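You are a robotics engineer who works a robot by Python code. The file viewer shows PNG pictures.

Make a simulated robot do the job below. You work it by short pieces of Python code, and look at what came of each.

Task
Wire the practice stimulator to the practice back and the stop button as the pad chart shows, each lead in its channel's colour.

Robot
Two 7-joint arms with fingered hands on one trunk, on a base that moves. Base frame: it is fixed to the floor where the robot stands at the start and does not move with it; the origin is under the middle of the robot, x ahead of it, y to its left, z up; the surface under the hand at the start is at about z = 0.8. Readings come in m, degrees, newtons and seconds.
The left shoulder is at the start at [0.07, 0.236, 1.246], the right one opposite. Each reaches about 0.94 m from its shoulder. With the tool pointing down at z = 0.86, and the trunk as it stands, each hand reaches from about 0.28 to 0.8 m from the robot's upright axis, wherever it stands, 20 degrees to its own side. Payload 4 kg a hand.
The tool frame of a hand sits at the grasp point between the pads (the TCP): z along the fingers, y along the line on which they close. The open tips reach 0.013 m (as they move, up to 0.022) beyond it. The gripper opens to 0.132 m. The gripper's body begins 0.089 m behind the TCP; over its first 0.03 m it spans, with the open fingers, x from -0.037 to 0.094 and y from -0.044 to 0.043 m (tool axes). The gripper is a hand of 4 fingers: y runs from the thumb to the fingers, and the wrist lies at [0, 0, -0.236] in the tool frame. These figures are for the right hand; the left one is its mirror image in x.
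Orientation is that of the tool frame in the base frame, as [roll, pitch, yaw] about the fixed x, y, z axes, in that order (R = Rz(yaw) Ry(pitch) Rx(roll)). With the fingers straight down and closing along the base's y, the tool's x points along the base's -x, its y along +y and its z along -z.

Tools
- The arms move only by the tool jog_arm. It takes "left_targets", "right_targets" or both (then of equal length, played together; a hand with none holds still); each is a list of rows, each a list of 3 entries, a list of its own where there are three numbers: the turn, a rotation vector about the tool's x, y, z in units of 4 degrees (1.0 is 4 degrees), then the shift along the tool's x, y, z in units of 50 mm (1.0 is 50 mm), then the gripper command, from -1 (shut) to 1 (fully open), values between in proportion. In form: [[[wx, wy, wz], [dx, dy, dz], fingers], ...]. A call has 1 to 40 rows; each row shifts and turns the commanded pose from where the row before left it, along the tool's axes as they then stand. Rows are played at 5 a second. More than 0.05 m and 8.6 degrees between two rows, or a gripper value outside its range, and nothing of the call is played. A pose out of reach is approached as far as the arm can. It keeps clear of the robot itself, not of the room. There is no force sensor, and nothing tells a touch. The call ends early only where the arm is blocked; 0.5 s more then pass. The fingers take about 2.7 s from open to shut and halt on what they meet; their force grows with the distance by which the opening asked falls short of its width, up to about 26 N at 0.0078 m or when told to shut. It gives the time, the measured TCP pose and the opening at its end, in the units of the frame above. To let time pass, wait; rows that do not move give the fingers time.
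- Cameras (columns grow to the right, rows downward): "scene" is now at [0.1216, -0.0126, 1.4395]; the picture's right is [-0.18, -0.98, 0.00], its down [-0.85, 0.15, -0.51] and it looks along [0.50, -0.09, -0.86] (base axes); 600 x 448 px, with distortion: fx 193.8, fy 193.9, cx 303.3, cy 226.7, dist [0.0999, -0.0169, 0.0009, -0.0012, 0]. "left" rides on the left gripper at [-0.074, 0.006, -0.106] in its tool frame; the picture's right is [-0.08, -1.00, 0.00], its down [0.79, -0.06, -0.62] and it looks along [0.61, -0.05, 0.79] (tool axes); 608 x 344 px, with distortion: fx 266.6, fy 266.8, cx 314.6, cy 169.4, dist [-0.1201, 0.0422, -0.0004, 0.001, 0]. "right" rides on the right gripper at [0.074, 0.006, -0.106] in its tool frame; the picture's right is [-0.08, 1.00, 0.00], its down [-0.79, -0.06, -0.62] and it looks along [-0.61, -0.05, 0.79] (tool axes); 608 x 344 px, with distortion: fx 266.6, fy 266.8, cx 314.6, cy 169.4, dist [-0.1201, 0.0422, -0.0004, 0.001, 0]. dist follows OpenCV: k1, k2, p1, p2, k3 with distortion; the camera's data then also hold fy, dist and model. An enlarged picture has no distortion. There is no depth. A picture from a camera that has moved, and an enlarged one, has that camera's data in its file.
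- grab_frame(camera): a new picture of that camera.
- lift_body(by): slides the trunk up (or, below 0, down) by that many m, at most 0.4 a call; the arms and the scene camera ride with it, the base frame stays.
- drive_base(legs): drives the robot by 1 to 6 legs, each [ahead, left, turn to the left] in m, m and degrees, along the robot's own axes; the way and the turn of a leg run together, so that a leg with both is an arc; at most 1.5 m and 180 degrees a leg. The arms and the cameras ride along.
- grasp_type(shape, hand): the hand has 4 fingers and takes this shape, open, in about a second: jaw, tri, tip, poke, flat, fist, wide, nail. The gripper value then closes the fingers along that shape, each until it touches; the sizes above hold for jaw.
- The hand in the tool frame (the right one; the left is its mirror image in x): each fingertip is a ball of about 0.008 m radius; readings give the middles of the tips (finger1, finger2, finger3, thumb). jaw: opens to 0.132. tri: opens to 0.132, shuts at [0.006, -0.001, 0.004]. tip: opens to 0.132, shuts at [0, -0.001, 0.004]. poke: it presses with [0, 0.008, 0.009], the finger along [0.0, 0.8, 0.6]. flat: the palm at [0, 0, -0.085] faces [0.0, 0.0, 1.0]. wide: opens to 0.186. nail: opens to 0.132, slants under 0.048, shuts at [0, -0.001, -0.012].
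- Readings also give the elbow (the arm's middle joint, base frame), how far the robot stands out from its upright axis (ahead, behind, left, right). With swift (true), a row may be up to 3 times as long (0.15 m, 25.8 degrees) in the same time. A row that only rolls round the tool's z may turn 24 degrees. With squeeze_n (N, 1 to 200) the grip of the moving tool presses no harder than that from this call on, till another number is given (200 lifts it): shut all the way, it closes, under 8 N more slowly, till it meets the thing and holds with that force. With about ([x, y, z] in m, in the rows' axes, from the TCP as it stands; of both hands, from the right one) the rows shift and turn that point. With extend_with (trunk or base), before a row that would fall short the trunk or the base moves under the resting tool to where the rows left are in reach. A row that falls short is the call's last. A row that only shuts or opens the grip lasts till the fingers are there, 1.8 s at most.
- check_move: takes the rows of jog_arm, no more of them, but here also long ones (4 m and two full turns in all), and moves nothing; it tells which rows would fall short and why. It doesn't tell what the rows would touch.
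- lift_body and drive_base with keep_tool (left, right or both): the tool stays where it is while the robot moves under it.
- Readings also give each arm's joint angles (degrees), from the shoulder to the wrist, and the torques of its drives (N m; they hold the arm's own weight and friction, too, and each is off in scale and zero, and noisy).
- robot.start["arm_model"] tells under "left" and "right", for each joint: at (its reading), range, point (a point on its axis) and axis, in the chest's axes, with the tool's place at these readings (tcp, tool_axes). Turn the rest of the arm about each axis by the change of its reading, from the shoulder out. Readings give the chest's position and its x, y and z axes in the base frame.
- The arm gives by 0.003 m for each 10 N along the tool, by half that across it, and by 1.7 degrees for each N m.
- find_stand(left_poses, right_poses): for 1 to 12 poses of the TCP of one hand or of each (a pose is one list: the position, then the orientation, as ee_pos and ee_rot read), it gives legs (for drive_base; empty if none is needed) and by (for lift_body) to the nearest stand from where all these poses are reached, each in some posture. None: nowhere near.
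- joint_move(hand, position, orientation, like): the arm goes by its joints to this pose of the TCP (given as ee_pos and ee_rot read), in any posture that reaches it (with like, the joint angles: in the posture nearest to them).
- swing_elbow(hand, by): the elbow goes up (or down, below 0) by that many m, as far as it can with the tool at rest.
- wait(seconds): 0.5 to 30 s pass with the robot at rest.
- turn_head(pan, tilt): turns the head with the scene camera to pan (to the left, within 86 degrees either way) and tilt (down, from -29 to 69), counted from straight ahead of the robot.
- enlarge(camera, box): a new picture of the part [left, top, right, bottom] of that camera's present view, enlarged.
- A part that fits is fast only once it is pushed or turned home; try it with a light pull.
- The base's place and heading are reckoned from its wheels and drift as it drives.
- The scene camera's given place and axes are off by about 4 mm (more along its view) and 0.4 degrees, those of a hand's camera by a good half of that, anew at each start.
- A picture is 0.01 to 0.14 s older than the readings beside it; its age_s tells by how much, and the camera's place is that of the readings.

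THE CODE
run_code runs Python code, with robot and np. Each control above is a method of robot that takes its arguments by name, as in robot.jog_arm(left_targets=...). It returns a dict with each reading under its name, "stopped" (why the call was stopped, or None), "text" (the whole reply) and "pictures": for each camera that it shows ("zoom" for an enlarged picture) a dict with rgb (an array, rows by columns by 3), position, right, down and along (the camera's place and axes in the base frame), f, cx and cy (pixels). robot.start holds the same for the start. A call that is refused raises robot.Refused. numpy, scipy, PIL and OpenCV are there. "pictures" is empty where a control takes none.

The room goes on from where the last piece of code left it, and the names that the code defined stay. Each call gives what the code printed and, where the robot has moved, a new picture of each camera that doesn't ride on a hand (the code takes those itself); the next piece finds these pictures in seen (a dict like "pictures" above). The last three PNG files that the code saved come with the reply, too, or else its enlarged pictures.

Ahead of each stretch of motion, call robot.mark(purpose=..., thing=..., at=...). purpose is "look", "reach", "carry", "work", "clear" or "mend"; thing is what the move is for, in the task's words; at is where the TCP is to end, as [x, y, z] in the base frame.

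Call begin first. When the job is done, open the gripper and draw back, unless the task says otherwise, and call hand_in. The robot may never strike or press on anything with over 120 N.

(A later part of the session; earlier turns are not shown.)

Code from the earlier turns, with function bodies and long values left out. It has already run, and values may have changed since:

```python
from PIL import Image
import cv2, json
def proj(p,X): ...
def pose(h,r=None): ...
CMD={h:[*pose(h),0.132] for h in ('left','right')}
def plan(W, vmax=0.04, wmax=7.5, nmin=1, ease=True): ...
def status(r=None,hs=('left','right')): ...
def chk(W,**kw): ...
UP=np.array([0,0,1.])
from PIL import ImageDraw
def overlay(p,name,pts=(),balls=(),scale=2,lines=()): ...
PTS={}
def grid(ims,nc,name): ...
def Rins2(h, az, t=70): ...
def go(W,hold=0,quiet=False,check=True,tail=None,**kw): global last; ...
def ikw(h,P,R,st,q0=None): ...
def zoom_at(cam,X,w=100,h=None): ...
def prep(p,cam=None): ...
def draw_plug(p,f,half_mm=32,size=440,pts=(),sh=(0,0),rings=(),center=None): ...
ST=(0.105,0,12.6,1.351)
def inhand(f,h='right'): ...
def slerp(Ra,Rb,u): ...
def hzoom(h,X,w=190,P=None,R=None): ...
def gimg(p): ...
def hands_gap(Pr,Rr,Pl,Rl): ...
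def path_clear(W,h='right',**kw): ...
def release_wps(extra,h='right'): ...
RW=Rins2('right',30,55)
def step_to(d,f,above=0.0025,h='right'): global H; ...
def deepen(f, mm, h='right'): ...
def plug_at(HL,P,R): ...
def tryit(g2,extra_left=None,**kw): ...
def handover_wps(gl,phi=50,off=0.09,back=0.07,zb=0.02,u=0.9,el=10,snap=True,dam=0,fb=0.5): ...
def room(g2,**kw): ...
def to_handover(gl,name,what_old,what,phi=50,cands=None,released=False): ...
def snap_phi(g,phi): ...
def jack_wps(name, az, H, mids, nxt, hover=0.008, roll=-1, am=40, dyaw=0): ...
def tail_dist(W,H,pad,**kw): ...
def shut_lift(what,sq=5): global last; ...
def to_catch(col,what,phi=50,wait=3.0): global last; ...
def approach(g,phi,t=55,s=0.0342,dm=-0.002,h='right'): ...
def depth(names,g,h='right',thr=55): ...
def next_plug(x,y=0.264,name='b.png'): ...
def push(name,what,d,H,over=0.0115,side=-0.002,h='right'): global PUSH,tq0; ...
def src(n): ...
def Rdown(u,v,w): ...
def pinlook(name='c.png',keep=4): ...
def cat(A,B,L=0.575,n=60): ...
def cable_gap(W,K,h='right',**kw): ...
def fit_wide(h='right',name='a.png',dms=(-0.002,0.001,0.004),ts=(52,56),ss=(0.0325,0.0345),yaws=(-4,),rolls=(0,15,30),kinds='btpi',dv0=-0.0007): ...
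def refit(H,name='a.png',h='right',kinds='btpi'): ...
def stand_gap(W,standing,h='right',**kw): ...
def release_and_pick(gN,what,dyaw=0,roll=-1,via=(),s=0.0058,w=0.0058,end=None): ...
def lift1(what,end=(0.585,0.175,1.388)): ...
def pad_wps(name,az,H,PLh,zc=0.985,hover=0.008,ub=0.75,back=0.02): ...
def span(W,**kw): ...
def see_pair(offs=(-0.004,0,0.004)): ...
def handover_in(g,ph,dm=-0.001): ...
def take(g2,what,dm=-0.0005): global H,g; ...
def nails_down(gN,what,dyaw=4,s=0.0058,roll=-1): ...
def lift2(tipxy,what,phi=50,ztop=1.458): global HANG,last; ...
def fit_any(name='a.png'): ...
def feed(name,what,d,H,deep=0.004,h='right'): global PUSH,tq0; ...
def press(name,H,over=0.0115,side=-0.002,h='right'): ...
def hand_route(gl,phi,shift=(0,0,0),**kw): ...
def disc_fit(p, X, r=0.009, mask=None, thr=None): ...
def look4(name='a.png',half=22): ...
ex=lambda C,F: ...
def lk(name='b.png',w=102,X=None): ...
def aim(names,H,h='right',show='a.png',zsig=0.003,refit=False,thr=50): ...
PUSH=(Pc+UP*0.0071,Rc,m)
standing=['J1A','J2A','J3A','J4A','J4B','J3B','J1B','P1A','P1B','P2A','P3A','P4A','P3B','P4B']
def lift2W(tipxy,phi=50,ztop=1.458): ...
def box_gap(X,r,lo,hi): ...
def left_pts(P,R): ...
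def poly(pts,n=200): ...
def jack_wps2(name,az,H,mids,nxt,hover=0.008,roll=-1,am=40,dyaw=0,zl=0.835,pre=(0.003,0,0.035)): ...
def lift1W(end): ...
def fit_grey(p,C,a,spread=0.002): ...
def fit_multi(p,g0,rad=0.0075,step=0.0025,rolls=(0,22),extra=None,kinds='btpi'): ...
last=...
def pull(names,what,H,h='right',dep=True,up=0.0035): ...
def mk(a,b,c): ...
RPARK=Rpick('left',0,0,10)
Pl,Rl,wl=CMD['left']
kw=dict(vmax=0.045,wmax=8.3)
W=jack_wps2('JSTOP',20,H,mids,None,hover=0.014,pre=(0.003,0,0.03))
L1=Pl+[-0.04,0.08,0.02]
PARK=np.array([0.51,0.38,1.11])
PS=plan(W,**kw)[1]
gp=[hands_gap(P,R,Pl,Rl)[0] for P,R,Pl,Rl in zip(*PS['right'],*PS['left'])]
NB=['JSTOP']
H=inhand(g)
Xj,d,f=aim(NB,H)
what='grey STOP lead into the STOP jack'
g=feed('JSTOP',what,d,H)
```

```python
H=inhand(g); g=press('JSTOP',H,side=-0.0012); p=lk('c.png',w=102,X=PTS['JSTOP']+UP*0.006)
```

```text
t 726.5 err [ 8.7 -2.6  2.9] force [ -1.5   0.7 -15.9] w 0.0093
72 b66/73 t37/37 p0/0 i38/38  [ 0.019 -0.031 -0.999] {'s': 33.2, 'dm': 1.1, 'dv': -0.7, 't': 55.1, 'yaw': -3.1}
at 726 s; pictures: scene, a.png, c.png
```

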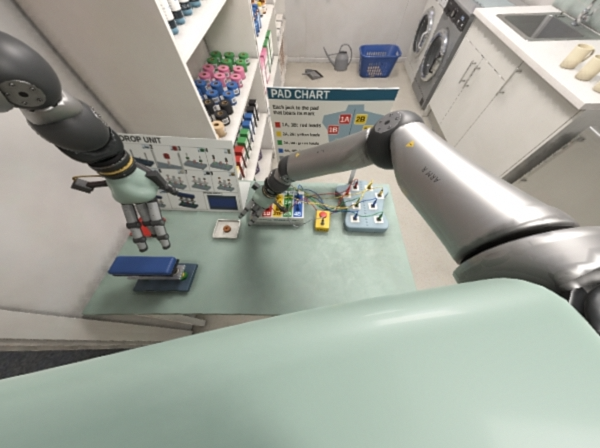

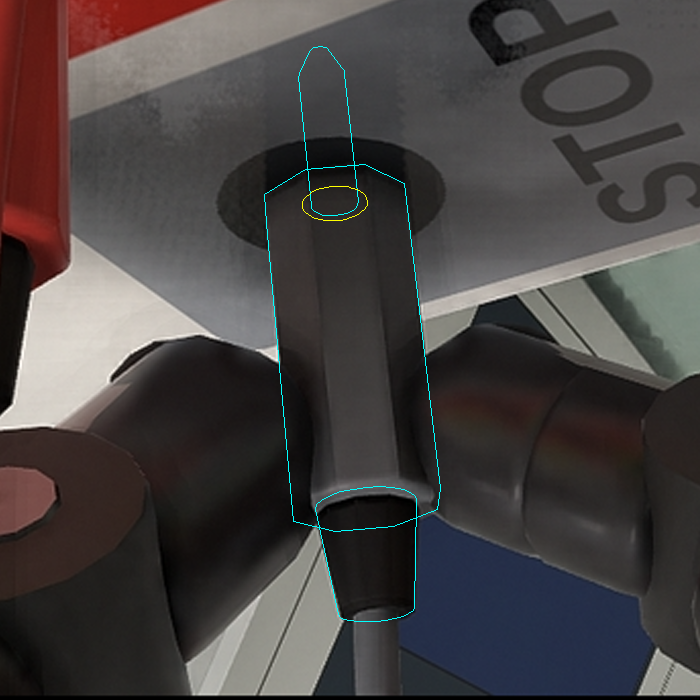

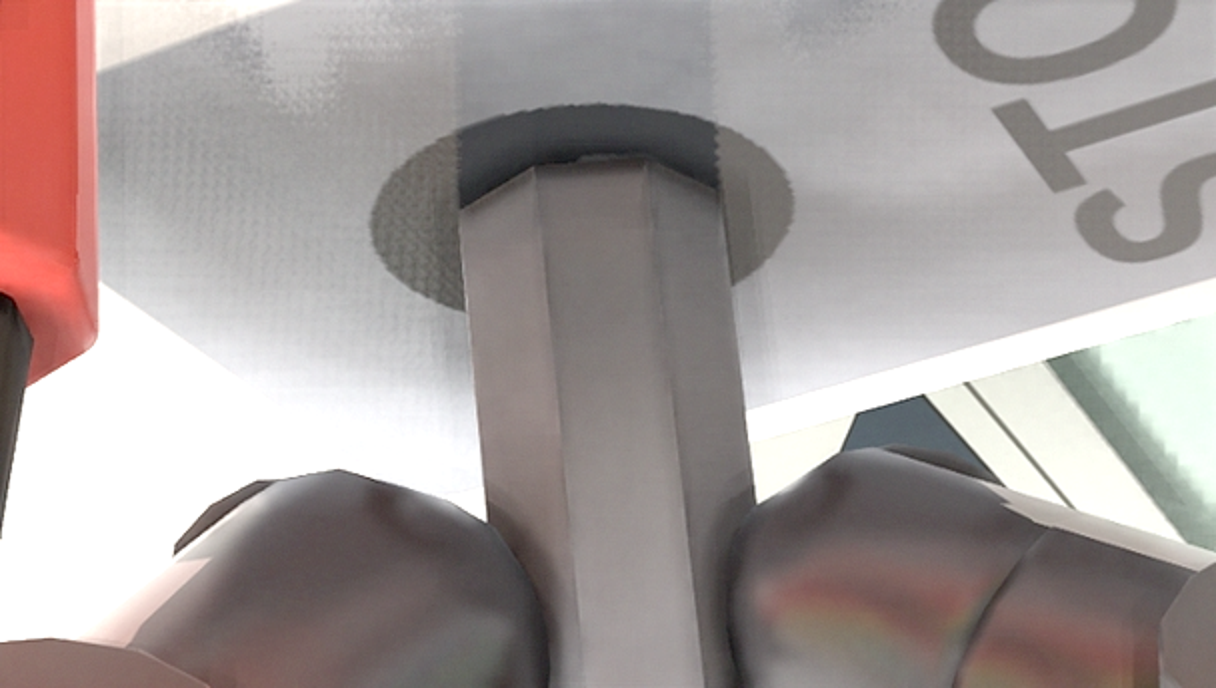

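```python
H=inhand(g); g=press('JSTOP',H,over=0.0155,side=-0.0018); p=lk('c.png',w=102,X=PTS['JSTOP']+UP*0.006)
```

```text
t 726.9 err [ 9.1 -2.1  6.4] force [ -2.1  -0.3 -19.8] w 0.0094
69 b61/73 t36/36 p0/0 i38/40  [ 0.014 -0.026 -1.   ] {'s': 32.8, 'dm': 1.2, 'dv': -0.8, 't': 55.1, 'yaw': -2.8}
at 727 s; pictures: scene, a.png, c.png
```

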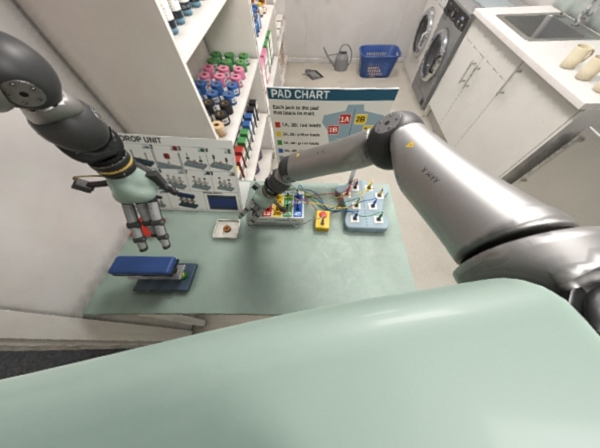

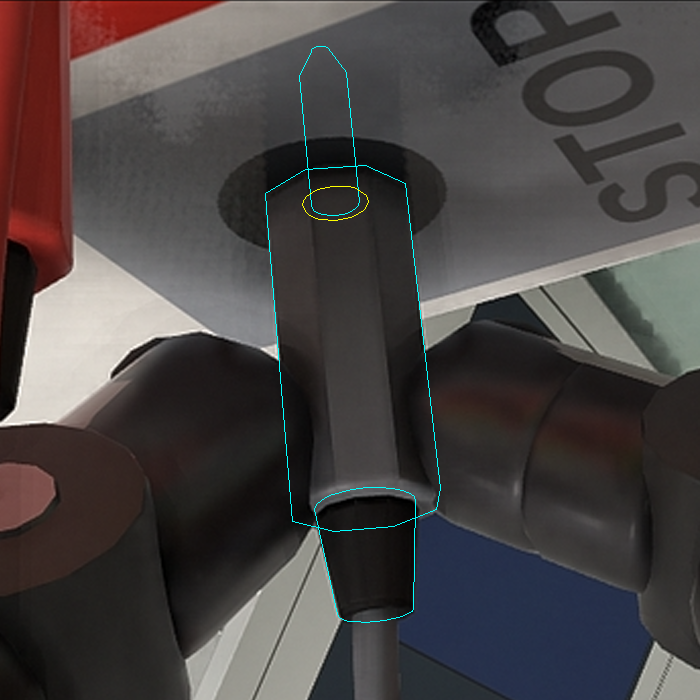

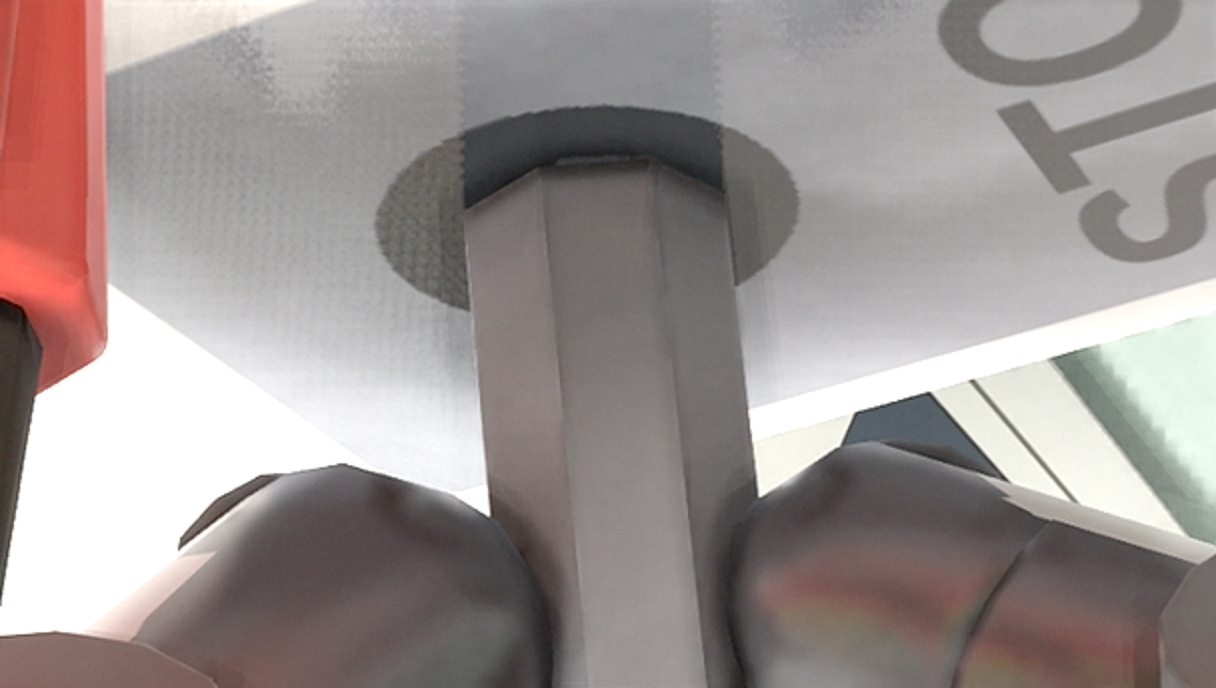

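```python
H=inhand(g); g=pull(NB,what,H,dep=False,up=0.0035); p=lk('c.png',w=102,X=PTS['JSTOP']+UP*0.006)
ps=prep(zoom_at('scene',np.array([0.68,0.12,0.92]),170)); overlay(ps,'b.png')
```

```text
t 728.0 err [  7.4  -3.5 -11. ] force [-3.7 -1.1  6.6] w 0.0086
69 b60/76 t34/35 p0/0 i35/36  [ 0.04   0.019 -0.999] {'s': 34.4, 'dm': 0.6, 'dv': -0.3, 't': 58.8, 'yaw': -3.5}
at 728 s; pictures: scene, a.png, c.png, b.png
```

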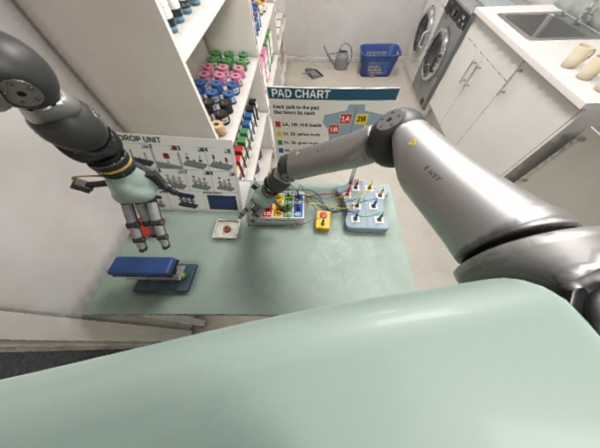

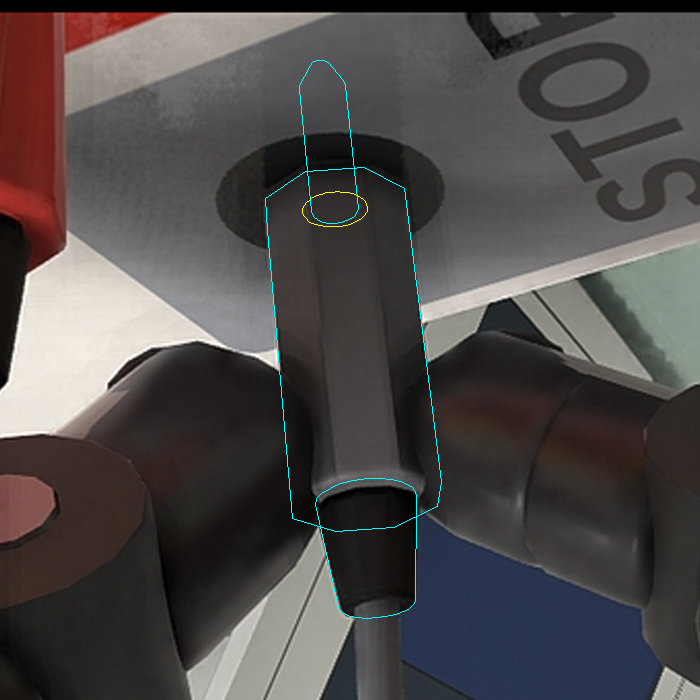

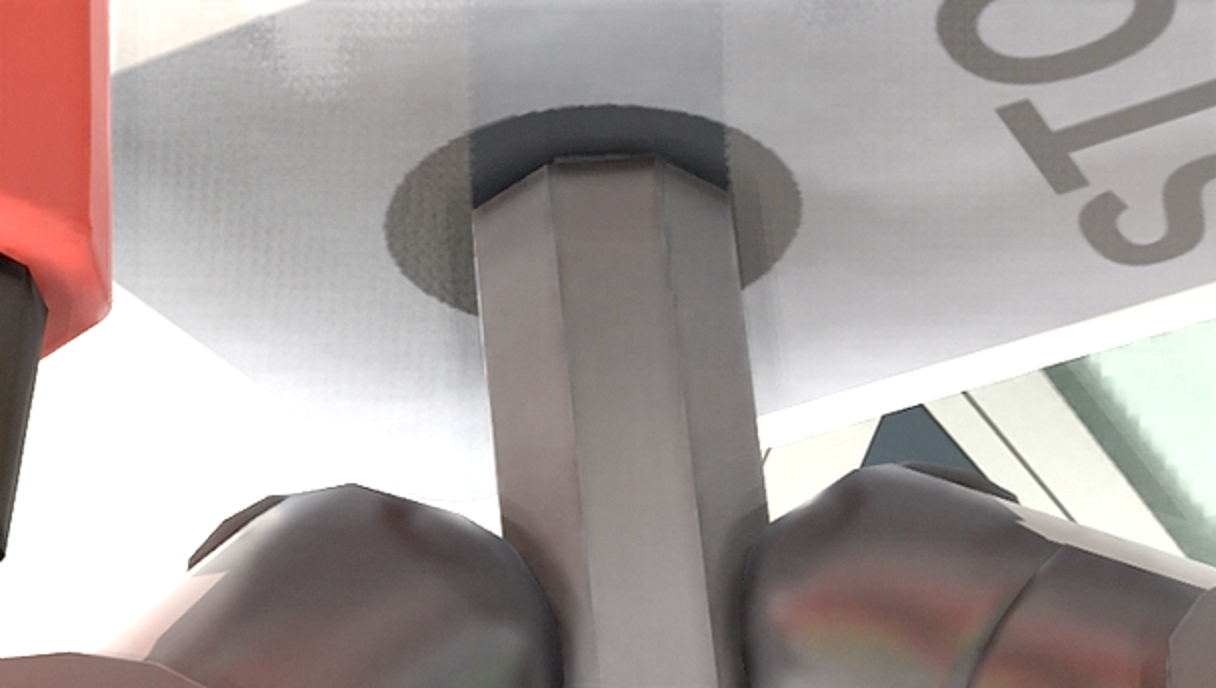

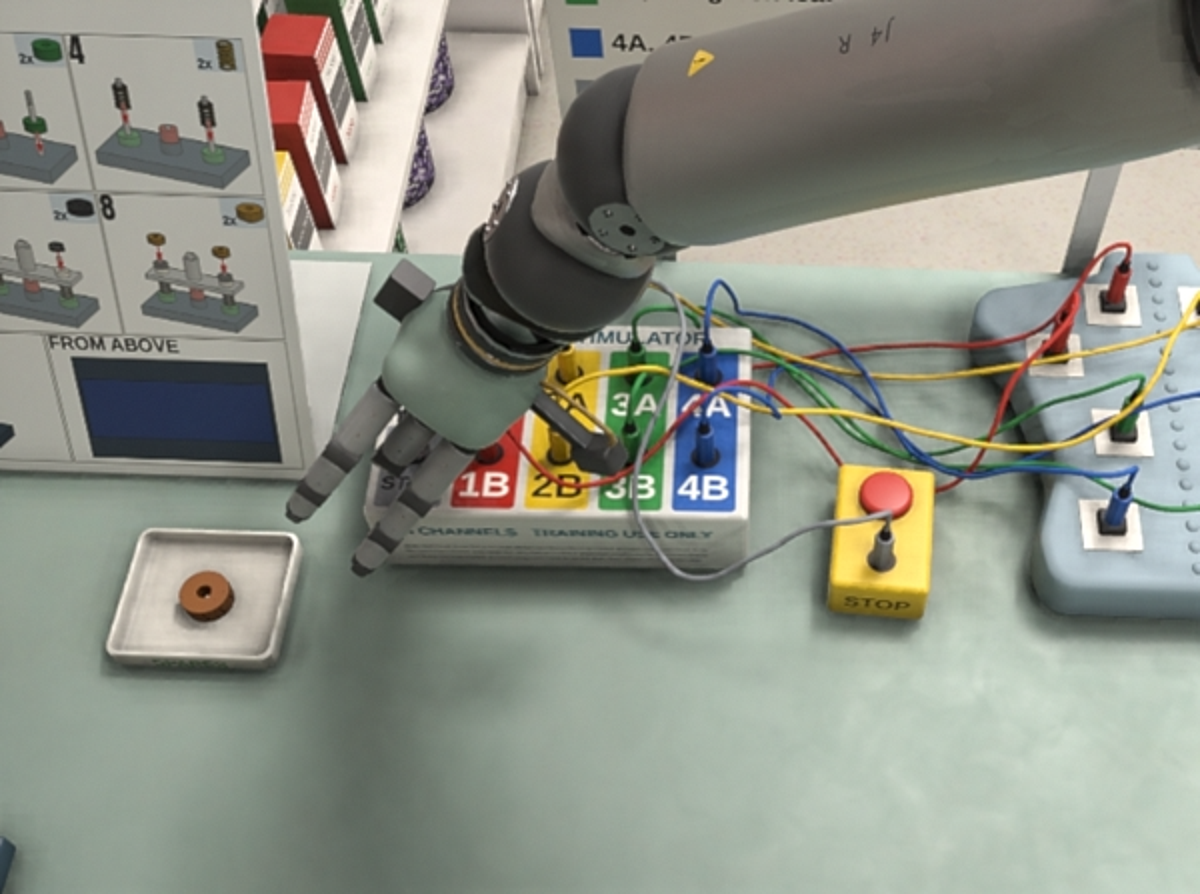

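```python
P0,Rc,m=PUSH
E=np.array([0.60,0.165,1.0]); M=np.array([0.665,0.195,0.965])
W={'right':release_wps([(M,Rc,0.024),(E,slerp(Rc,RW,0.3),0.06)])}
stand_gap(W,standing,vmax=0.025); path_clear(W,vmax=0.025); chk(W,vmax=0.025)
robot.mark(purpose='clear',thing='grey STOP lead at the STOP jack',at=E.tolist())
go(W,vmax=0.025,quiet=True)
ps=prep(zoom_at('scene',np.array([0.68,0.10,0.92]),190)); overlay(ps,'b.png')
pf=hzoom('right',pose('right')[0],600); overlay(pf,'a.png')
```

```text
gap to standing plugs and their cable bows [13, 13, 7, 3, 14, 32, 52, 73, 93, 109, 116]
max x 0.753 min z 0.876 hands gap 158 rows 11
11 rows: every row is in reach
right fingertips at the last pose, as now bent (base frame): [[0.523, 0.181, 0.98], [0.598, 0.171, 0.989], [0.543, 0.214, 1.005], [0.618, 0.16, 0.991]]
at 731 s; pictures: scene, b.png, a.png
```

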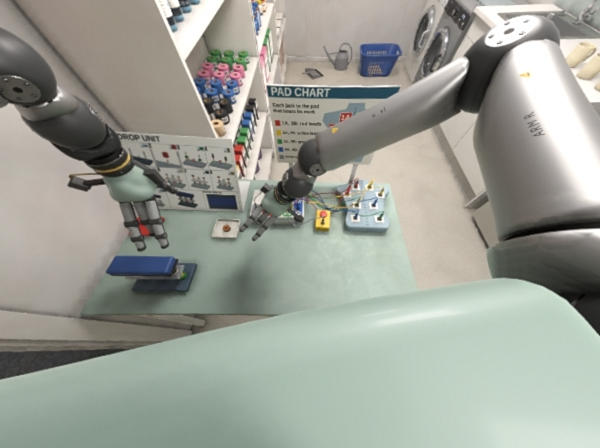

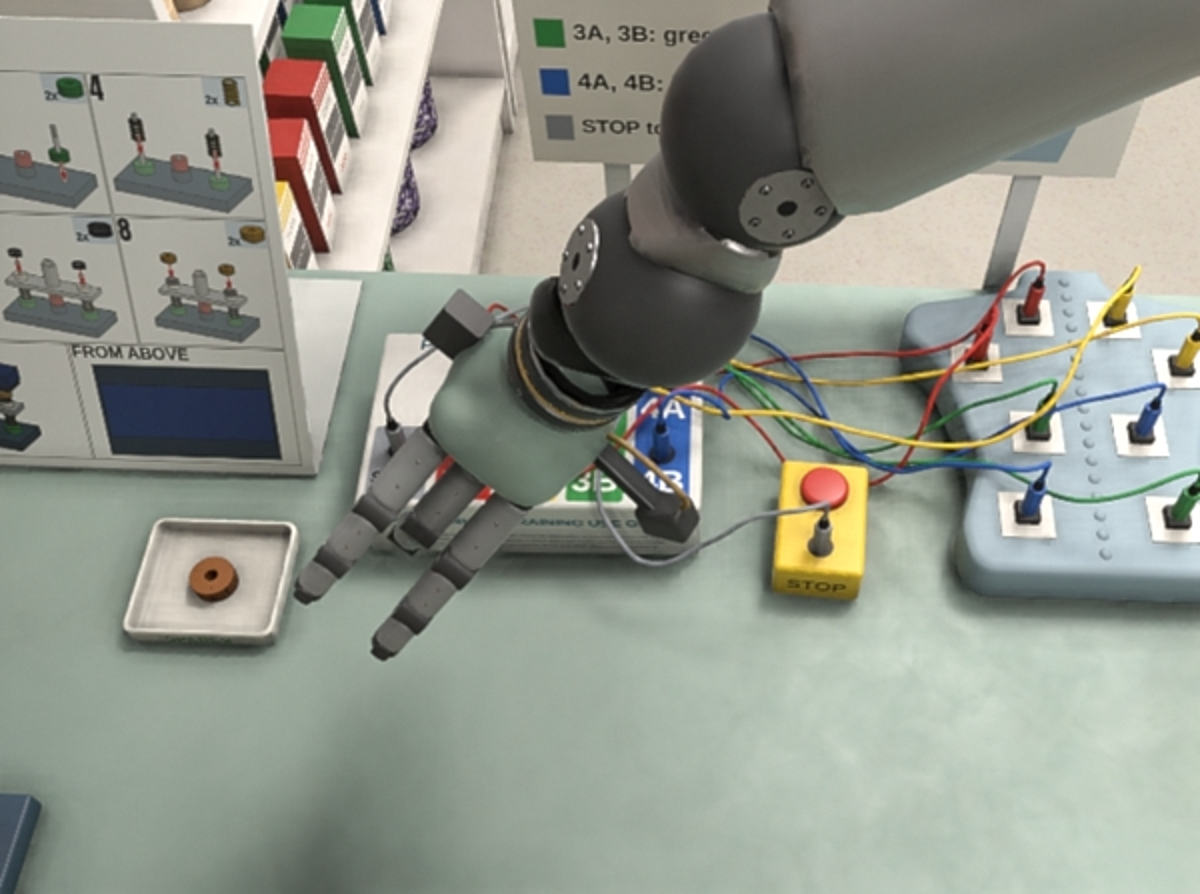

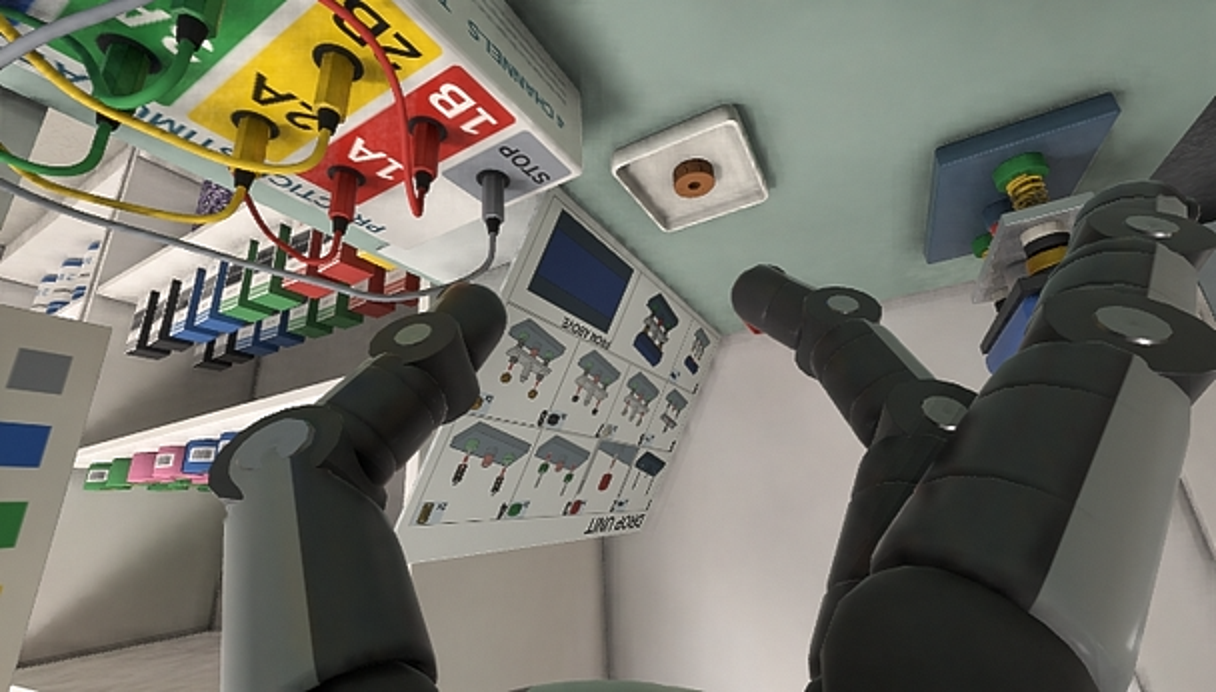

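```python
def feet(h,names,name,size=300,half=22):
    ims=[]
    for n in names:
        X=PTS[n]+UP*0.008
        p=hzoom(h,X,102) if h!='scene' else prep(zoom_at('scene',X,30))
        q=dict(p,rgb=(np.clip(p['rgb']/255.*1.3,0,1)**0.8*255).astype(np.uint8))
        im=draw_plug(q,None,half_mm=half,size=size,center=X); ImageDraw.Draw(im).text((4,4),n,fill=(255,0,255)); ims.append(im)
    grid(ims,min(len(ims),4),name)
feet('right',['JSTOP','J1A','J1B','J2A','J2B','J3B','J3A'],'a.png')
```

```text
at 731 s; pictures: a.png
```

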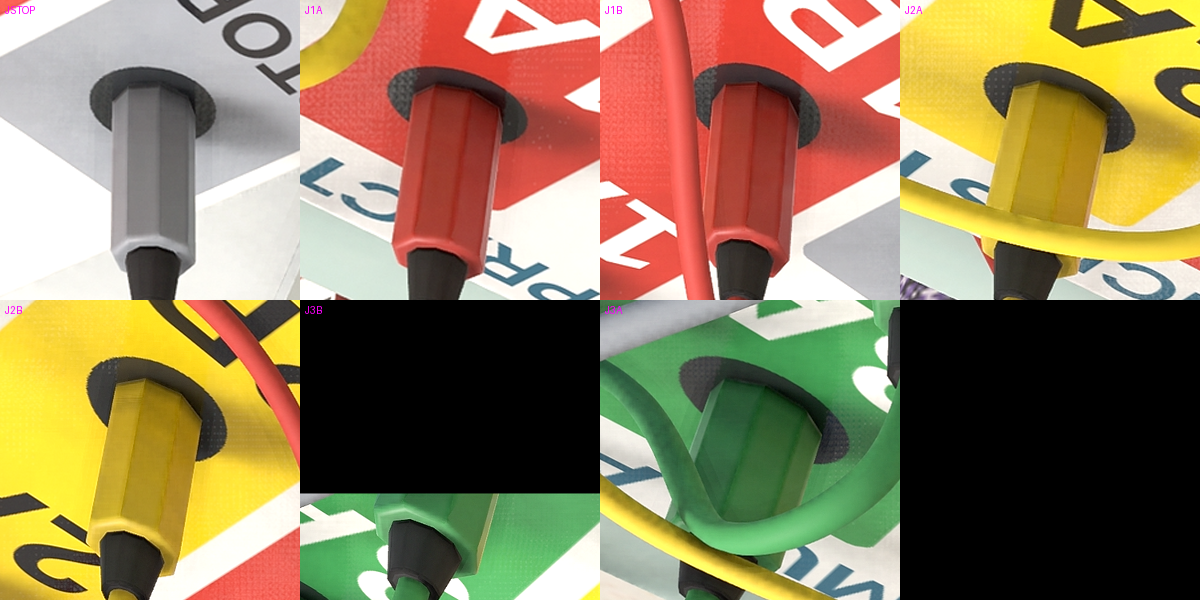

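```python
Pc,Rc,_=CMD['right']; RE=Rins2('right',70,55); E=np.array([0.54,-0.27,1.03])
W={'right':[(np.array([0.555,0.03,1.035]),slerp(Rc,RE,0.25),0.132),(E,RE,0.132)]}
stand_gap(W,standing); path_clear(W); chk(W)
robot.mark(purpose='clear',thing='wired stimulator, back and stop button',at=E.tolist())
go(W,quiet=True); status()
ps=prep(zoom_at('scene',np.array([0.76,-0.03,0.88]),170)); overlay(ps,'b.png')
feet('right',['P1A','P1B','P2A','P2B','P3A','P3B','P4A','P4B','PSTOP','J4A','J4B','J3B'],'a.png')
feet('scene',['P1A','P1B','P2A','P2B','P3A','P3B','P4A','P4B','PSTOP','J4A','J4B','J3B'],'c.png',half=28)
```

```text
gap to standing plugs and their cable bows [125, 144, 162, 173, 162, 153, 151, 157, 169, 171, 168, 173, 171, 169]
max x 0.638 min z 0.987 hands gap 163 rows 14
14 rows: right hand would fall short: row 8, 9, 10, 11 (row 8: joint 4 at its end (1 is at the shoulder); short by 0.034 m and 4.0 degrees; the last pose is in reach with the trunk moved by 0.05 m; with extend_with the robot looks for a place from which the rows are in reach)
right fingertips at the last pose, as now bent (base frame): [[0.482, -0.181, 1.024], [0.531, -0.233, 1.024], [0.518, -0.169, 1.05], [0.555, -0.306, 1.026]]
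right hand would fall short: row 8, 9, 10, 11 (row 8: joint 4 at its end (1 is at the shoulder); short by 0.034 m and 4.0 degrees; the last pose is in reach with the trunk moved by 0.05 m; with extend_with the robot looks for a place from which the rows are in reach)
right fingertips at the last pose, as now bent (base frame): [[0.482, -0.181, 1.024], [0.531, -0.233, 1.024], [0.518, -0.169, 1.05], [0.555, -0.306, 1.026]]
Traceback (most recent call last):
  File "code397", line 5, in <module>
    go(W,quiet=True); status()
    ~~^^^^^^^^^^^^^^
RuntimeError: not in reach
at 731 s; pictures: scene
```

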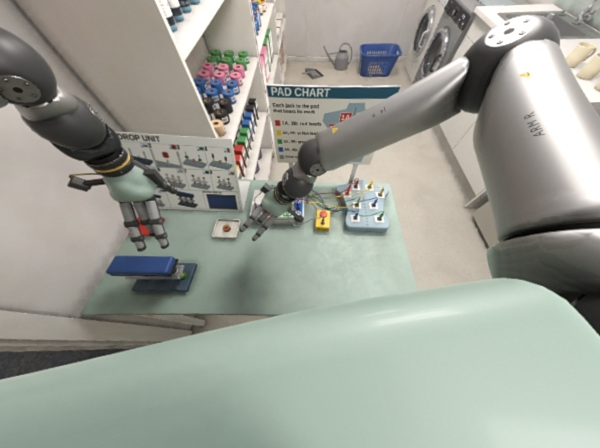

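```python
for E,az,t in [((0.58,-0.30,1.0),60,70),((0.59,-0.28,1.0),60,65),((0.56,-0.30,1.0),60,80)]:
    RE=Rins2('right',az,t); E=np.array(E)
    W={'right':[(np.array([0.585,0.02,1.02]),slerp(Rc,RE,0.35),0.132),(E,RE,0.132)]}
    stand_gap(W,standing); path_clear(W); chk(W)
    q=np.array(last['right_joint angles']); out=[]
    for P,R in zip(*plan(W)[1]['right']): q,e=ikw('right',P,R,ST,q); out.append(q)
    print(np.array(out).min(0).round(),np.array(out).max(0).round())
```

```text
gap to standing plugs and their cable bows [120, 129, 137, 143, 131, 121, 119, 127, 142, 133, 130, 136, 128, 126, 127]
max x 0.642 min z 0.985 hands gap 166 rows 15
15 rows: every row is in reach
right fingertips at the last pose, as now bent (base frame): [[0.507, -0.223, 1.002], [0.563, -0.267, 0.994], [0.546, -0.203, 1.017], [0.6, -0.334, 0.995]]
[  52.   30. -101.  113.  -64.  -25.   15.] [ 86.  95. -67. 136. -47. -13.  32.]
gap to standing plugs and their cable bows [120, 129, 138, 144, 129, 118, 118, 126, 135, 125, 123, 127, 118, 115]
max x 0.642 min z 0.983 hands gap 166 rows 14
14 rows: every row is in reach
right fingertips at the last pose, as now bent (base frame): [[0.517, -0.203, 0.999], [0.574, -0.247, 0.994], [0.554, -0.184, 1.018], [0.611, -0.314, 0.995]]
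[  50.   30. -101.  113.  -61.  -27.   14.] [ 86.  96. -68. 137. -47. -16.  30.]
gap to standing plugs and their cable bows [119, 128, 136, 142, 132, 124, 125, 134, 148, 141, 142, 149, 142, 141, 142]
max x 0.643 min z 0.986 hands gap 166 rows 15
15 rows: every row is in reach
right fingertips at the last pose, as now bent (base frame): [[0.488, -0.222, 1.006], [0.542, -0.267, 0.994], [0.528, -0.201, 1.014], [0.579, -0.334, 0.995]]
[  72.   30. -101.  112.  -74.  -23.   21.] [ 90.  88. -81. 135. -47. -10.  36.]
at 731 s; pictures: scene
```

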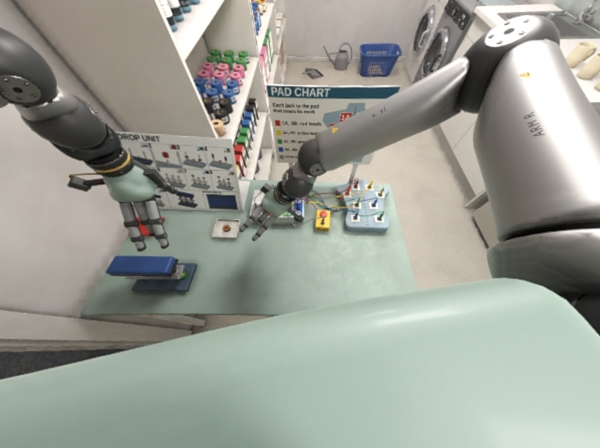

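```python
RE=Rins2('right',60,75); E=np.array([0.57,-0.31,1.01])
W={'right':[(np.array([0.585,0.02,1.025]),slerp(Rc,RE,0.35),0.06),(E,RE,0.132)]}
robot.mark(purpose='clear',thing='wired stimulator, back and stop button',at=E.tolist())
go(W,quiet=True); status()
ps=prep(zoom_at('scene',np.array([0.76,-0.03,0.88]),170)); overlay(ps,'b.png')
feet('right',['P1A','P1B','P2A','P2B','P3A','P3B','P4A','P4B','PSTOP','J4A','J4B','J3B'],'a.png')
feet('scene',['P1A','P1B','P2A','P2B','P3A','P3B','P4A','P4B','PSTOP','J4A','J4B','J3B'],'c.png',half=28)
```

```text
t 735.3 stopped None chest [0.1047, -0.0009, 1.3501]
left [0.508  0.3811 1.1098] err mm [-2.   1.1 -0.2] deg [0.2 0.1 0.2] w 0.1316 q [129.0, 48.2, -128.6, 115.5, -72.4, 19.0, -30.7]
    tips [[-23.1, 101.7, -11.8], [-0.1, 74.3, 5.1], [23.0, 101.7, -12.1], [0.1, -76.0, 3.8]] tq [15.58, -5.92, 7.36, -2.5, -0.13, 0.02, -0.17]
right [ 0.5698 -0.3106  1.0084] err mm [-0.2 -0.6 -1.6] deg [-0.6  0.  -0.8] w 0.1319 q [112.8, 94.0, -119.3, 131.3, -72.2, -11.2, 18.9]
    tips [[23.2, 102.8, -12.5], [0.6, 74.1, 5.1], [-23.7, 101.9, -12.1], [0.1, -76.2, 4.0]] tq [6.9, -6.8, 5.5, 0.01, 0.71, -0.09, 0.24]
at 735 s; pictures: scene, b.png, a.png, c.png
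```

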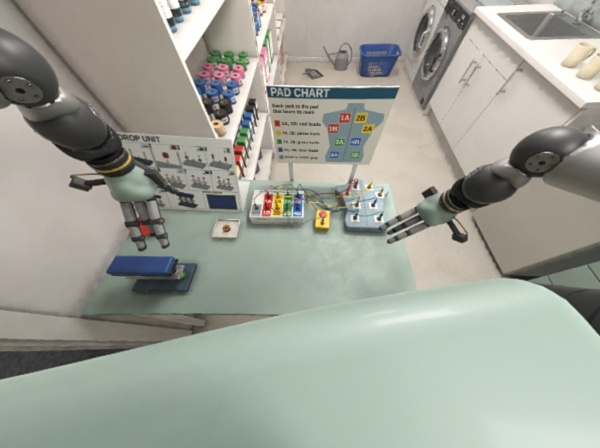

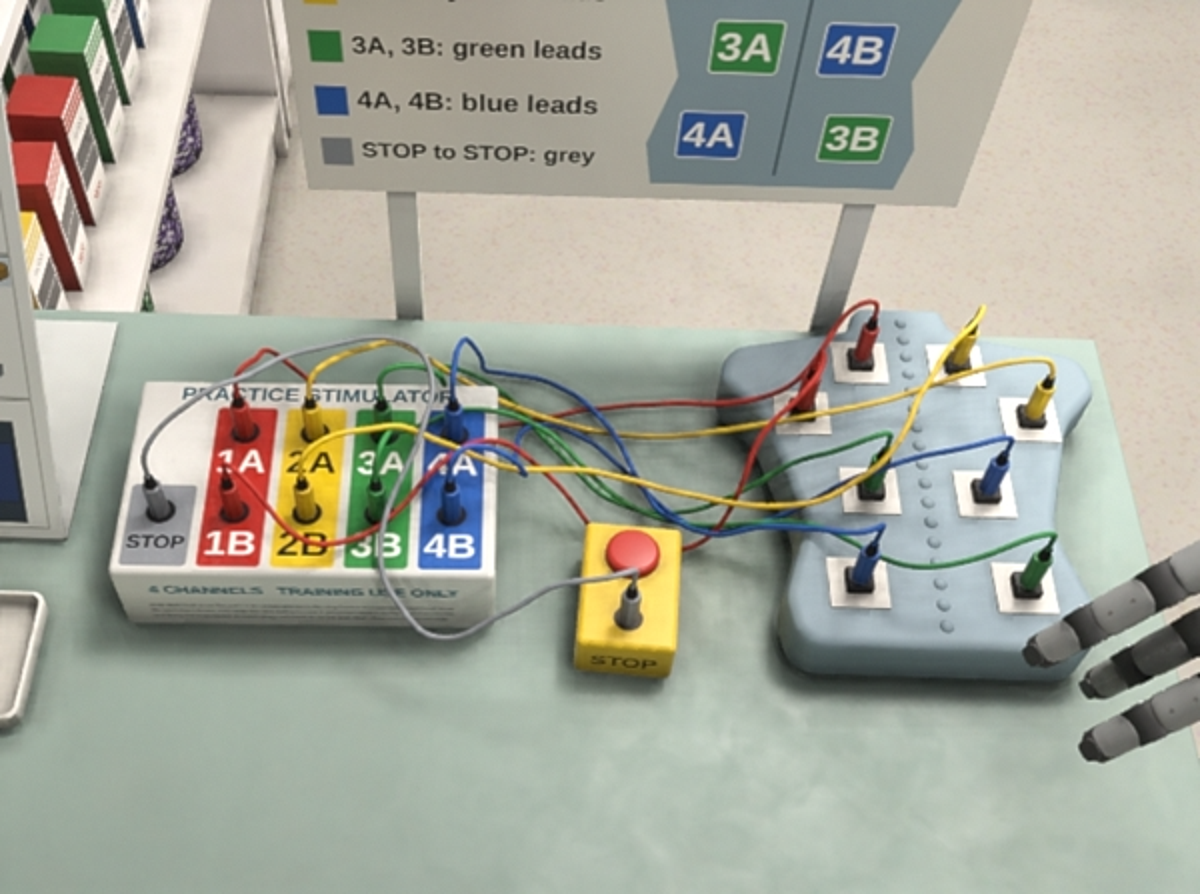

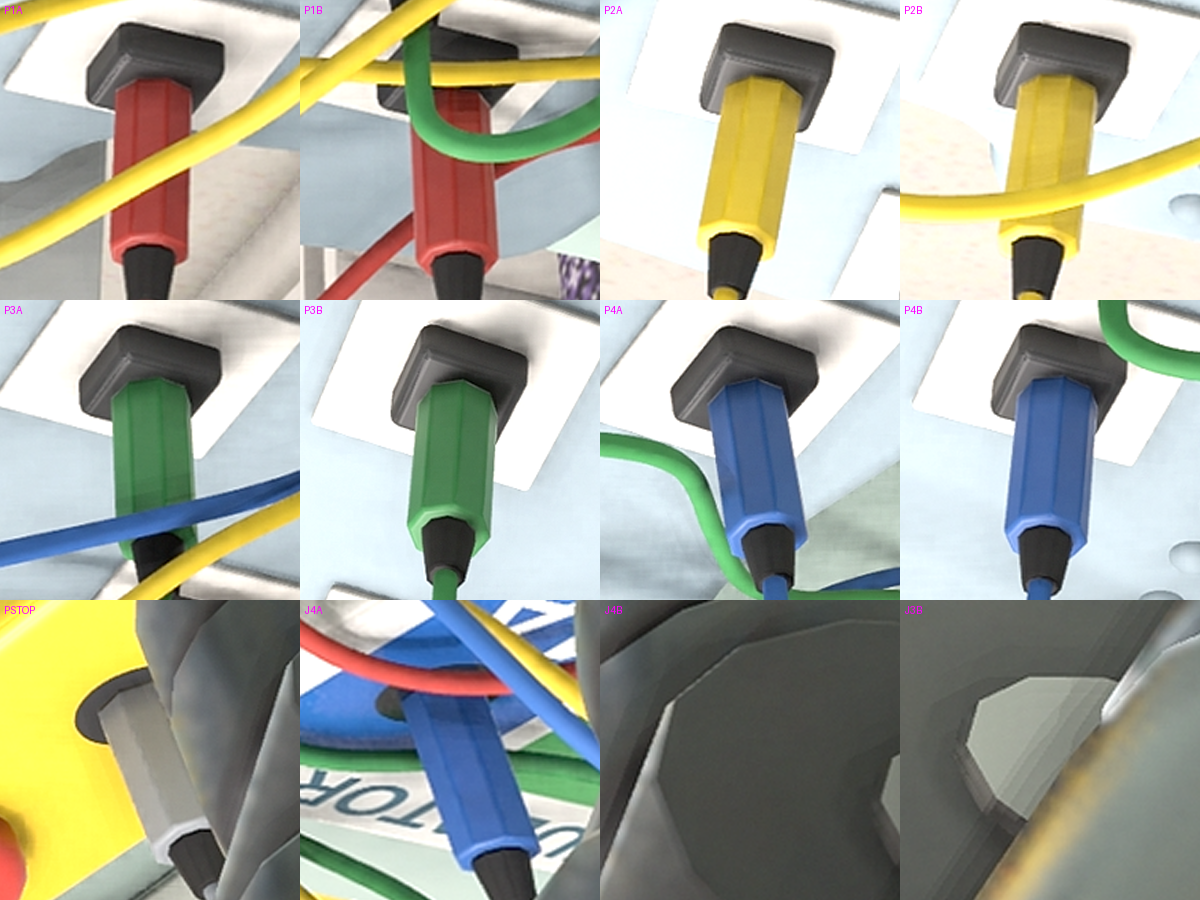

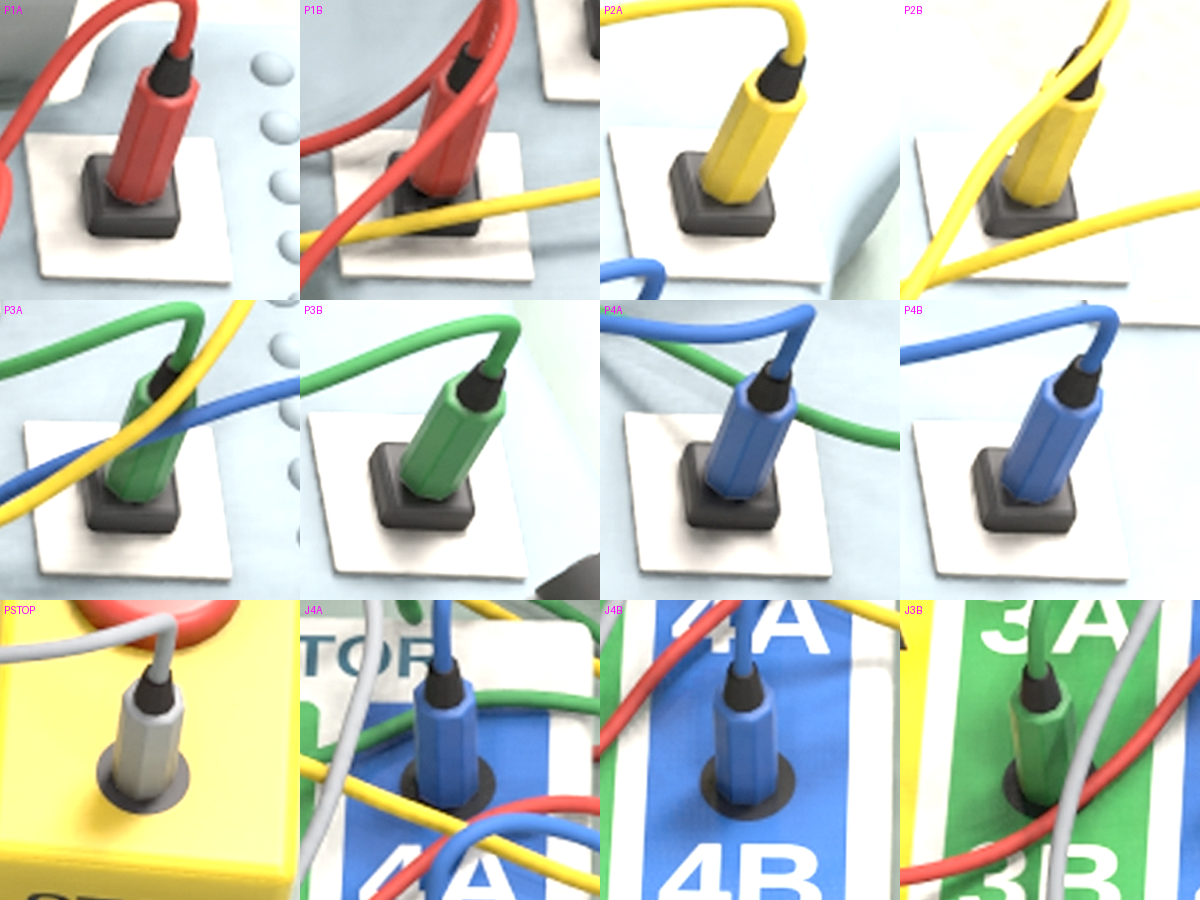

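```python
pc=prep(zoom_at('scene',np.array([0.93,-0.04,1.04]),150)); overlay(pc,'a.png')
p0=prep(robot.start['pictures']['scene'],'scene'); p1=prep(robot.grab_frame(camera='scene')['pictures']['scene'],'scene')
def top(p):
    xs=np.linspace(0.98,0.30,400); ys=np.linspace(0.85,-0.45,765); X=np.stack(np.meshgrid(xs,ys,indexing='ij'),-1).reshape(-1,2); X=np.c_[X,np.full(len(X),0.805)]
    uv=np.array(proj(p,X)).reshape(400,765,2).astype(np.float32); return cv2.remap(p['rgb'],uv[...,0],uv[...,1],cv2.INTER_CUBIC)
Image.fromarray(np.vstack([top(p0),top(p1)])).resize((1148,1200),Image.BICUBIC).save('b.png')
pz=prep(zoom_at('scene',np.array([0.78,-0.04,0.85]),85)); overlay(pz,'c.png')
```

```text
at 735 s; pictures: a.png, b.png, c.png
```

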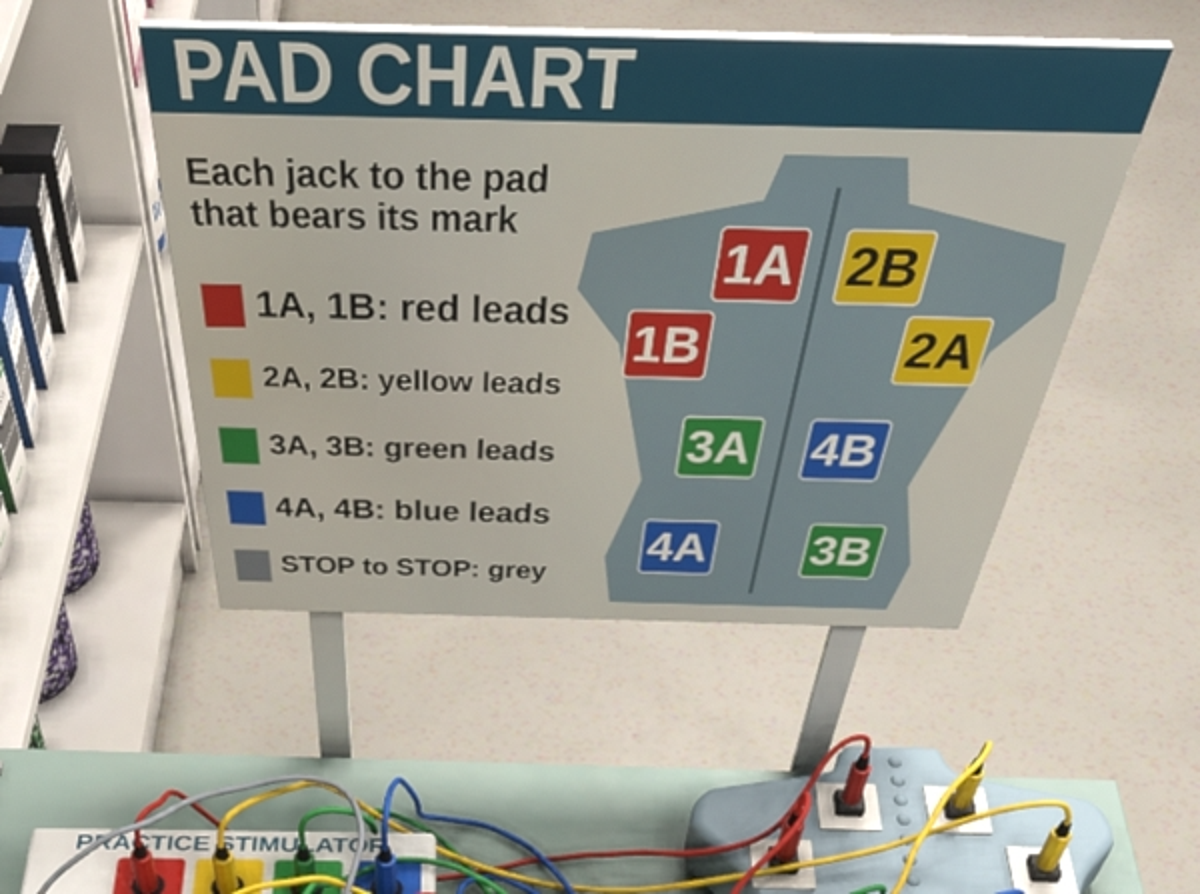

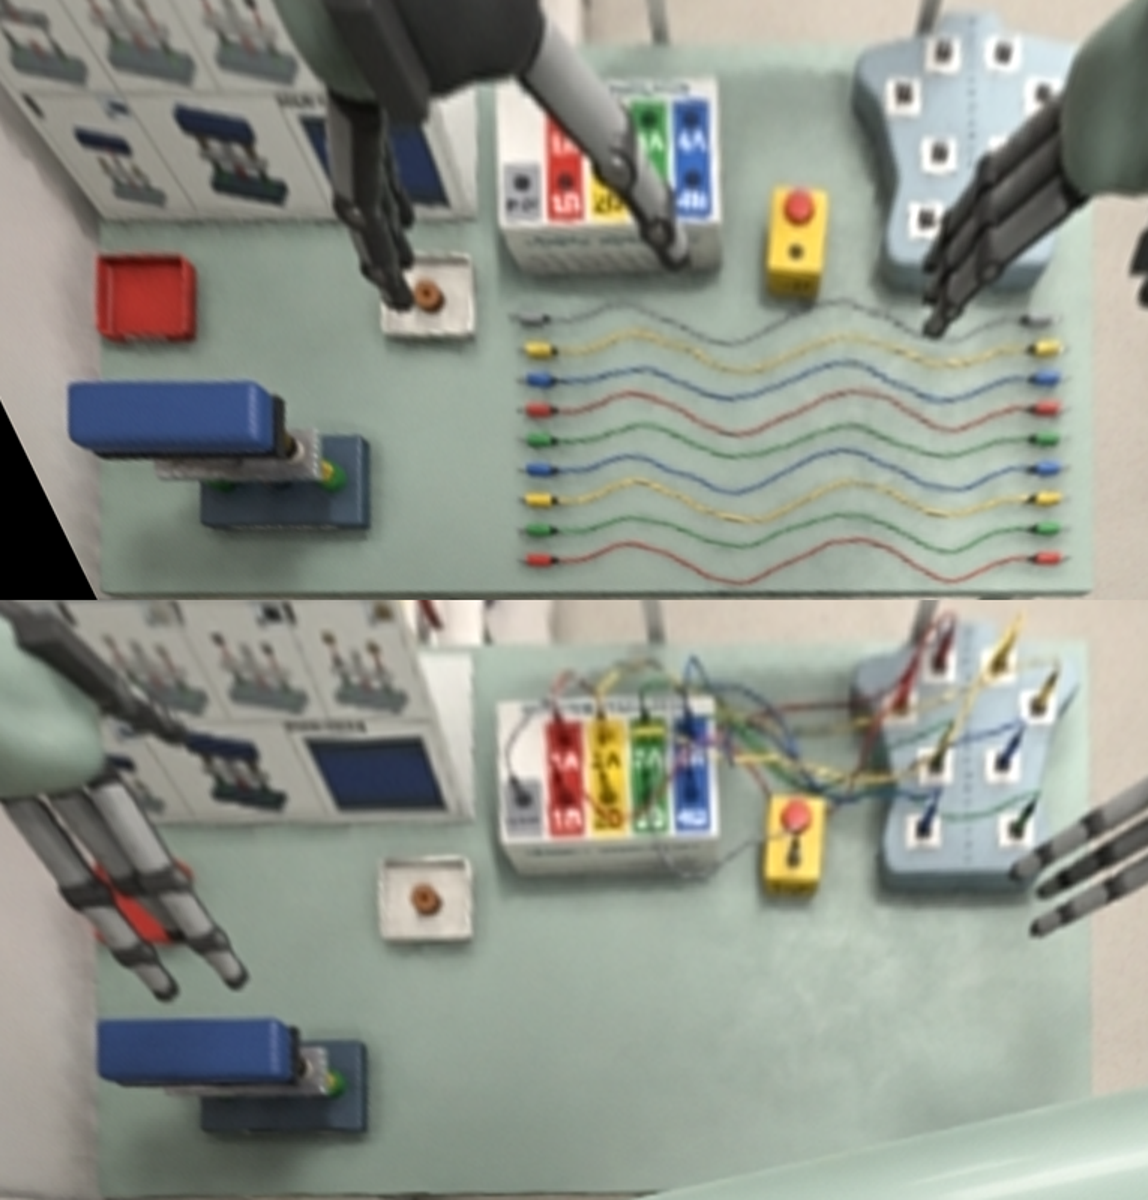

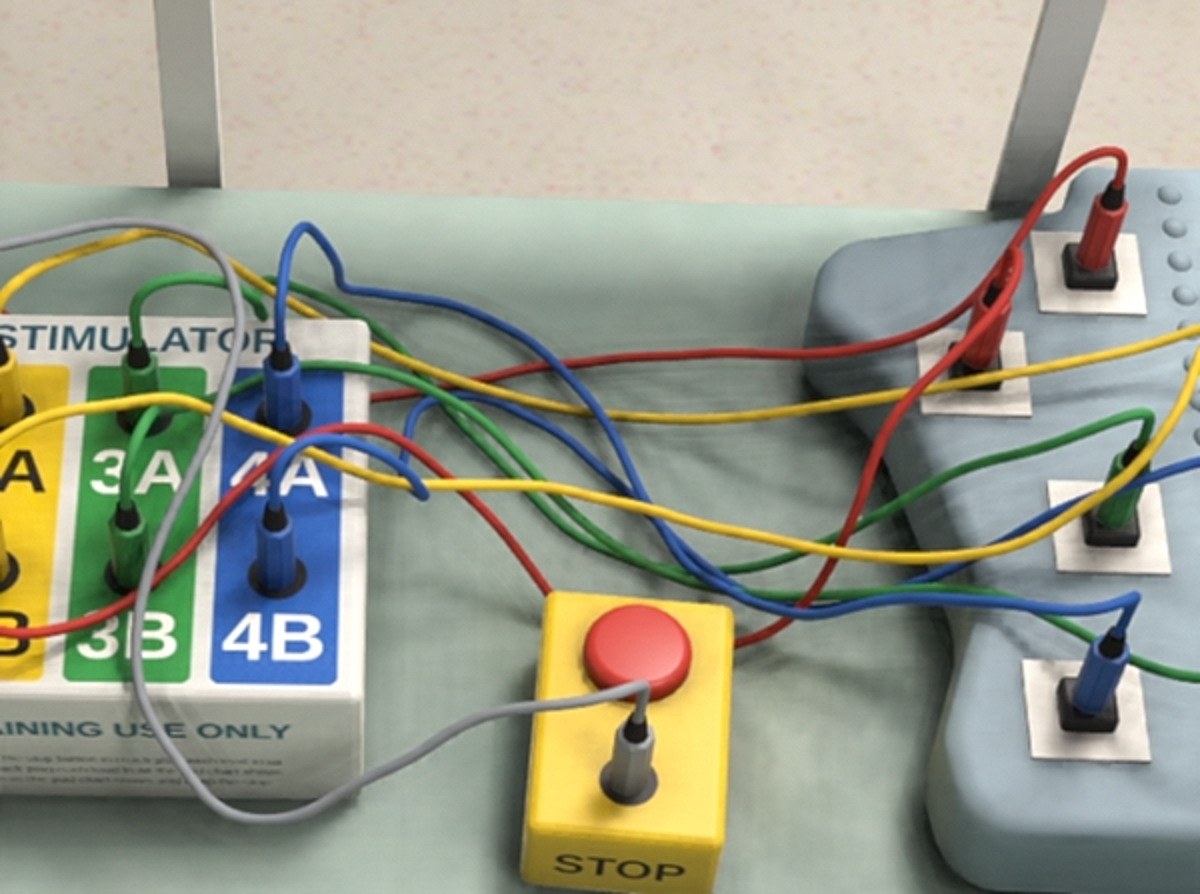

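Request:
hand_in()

```text
Handed in.
```

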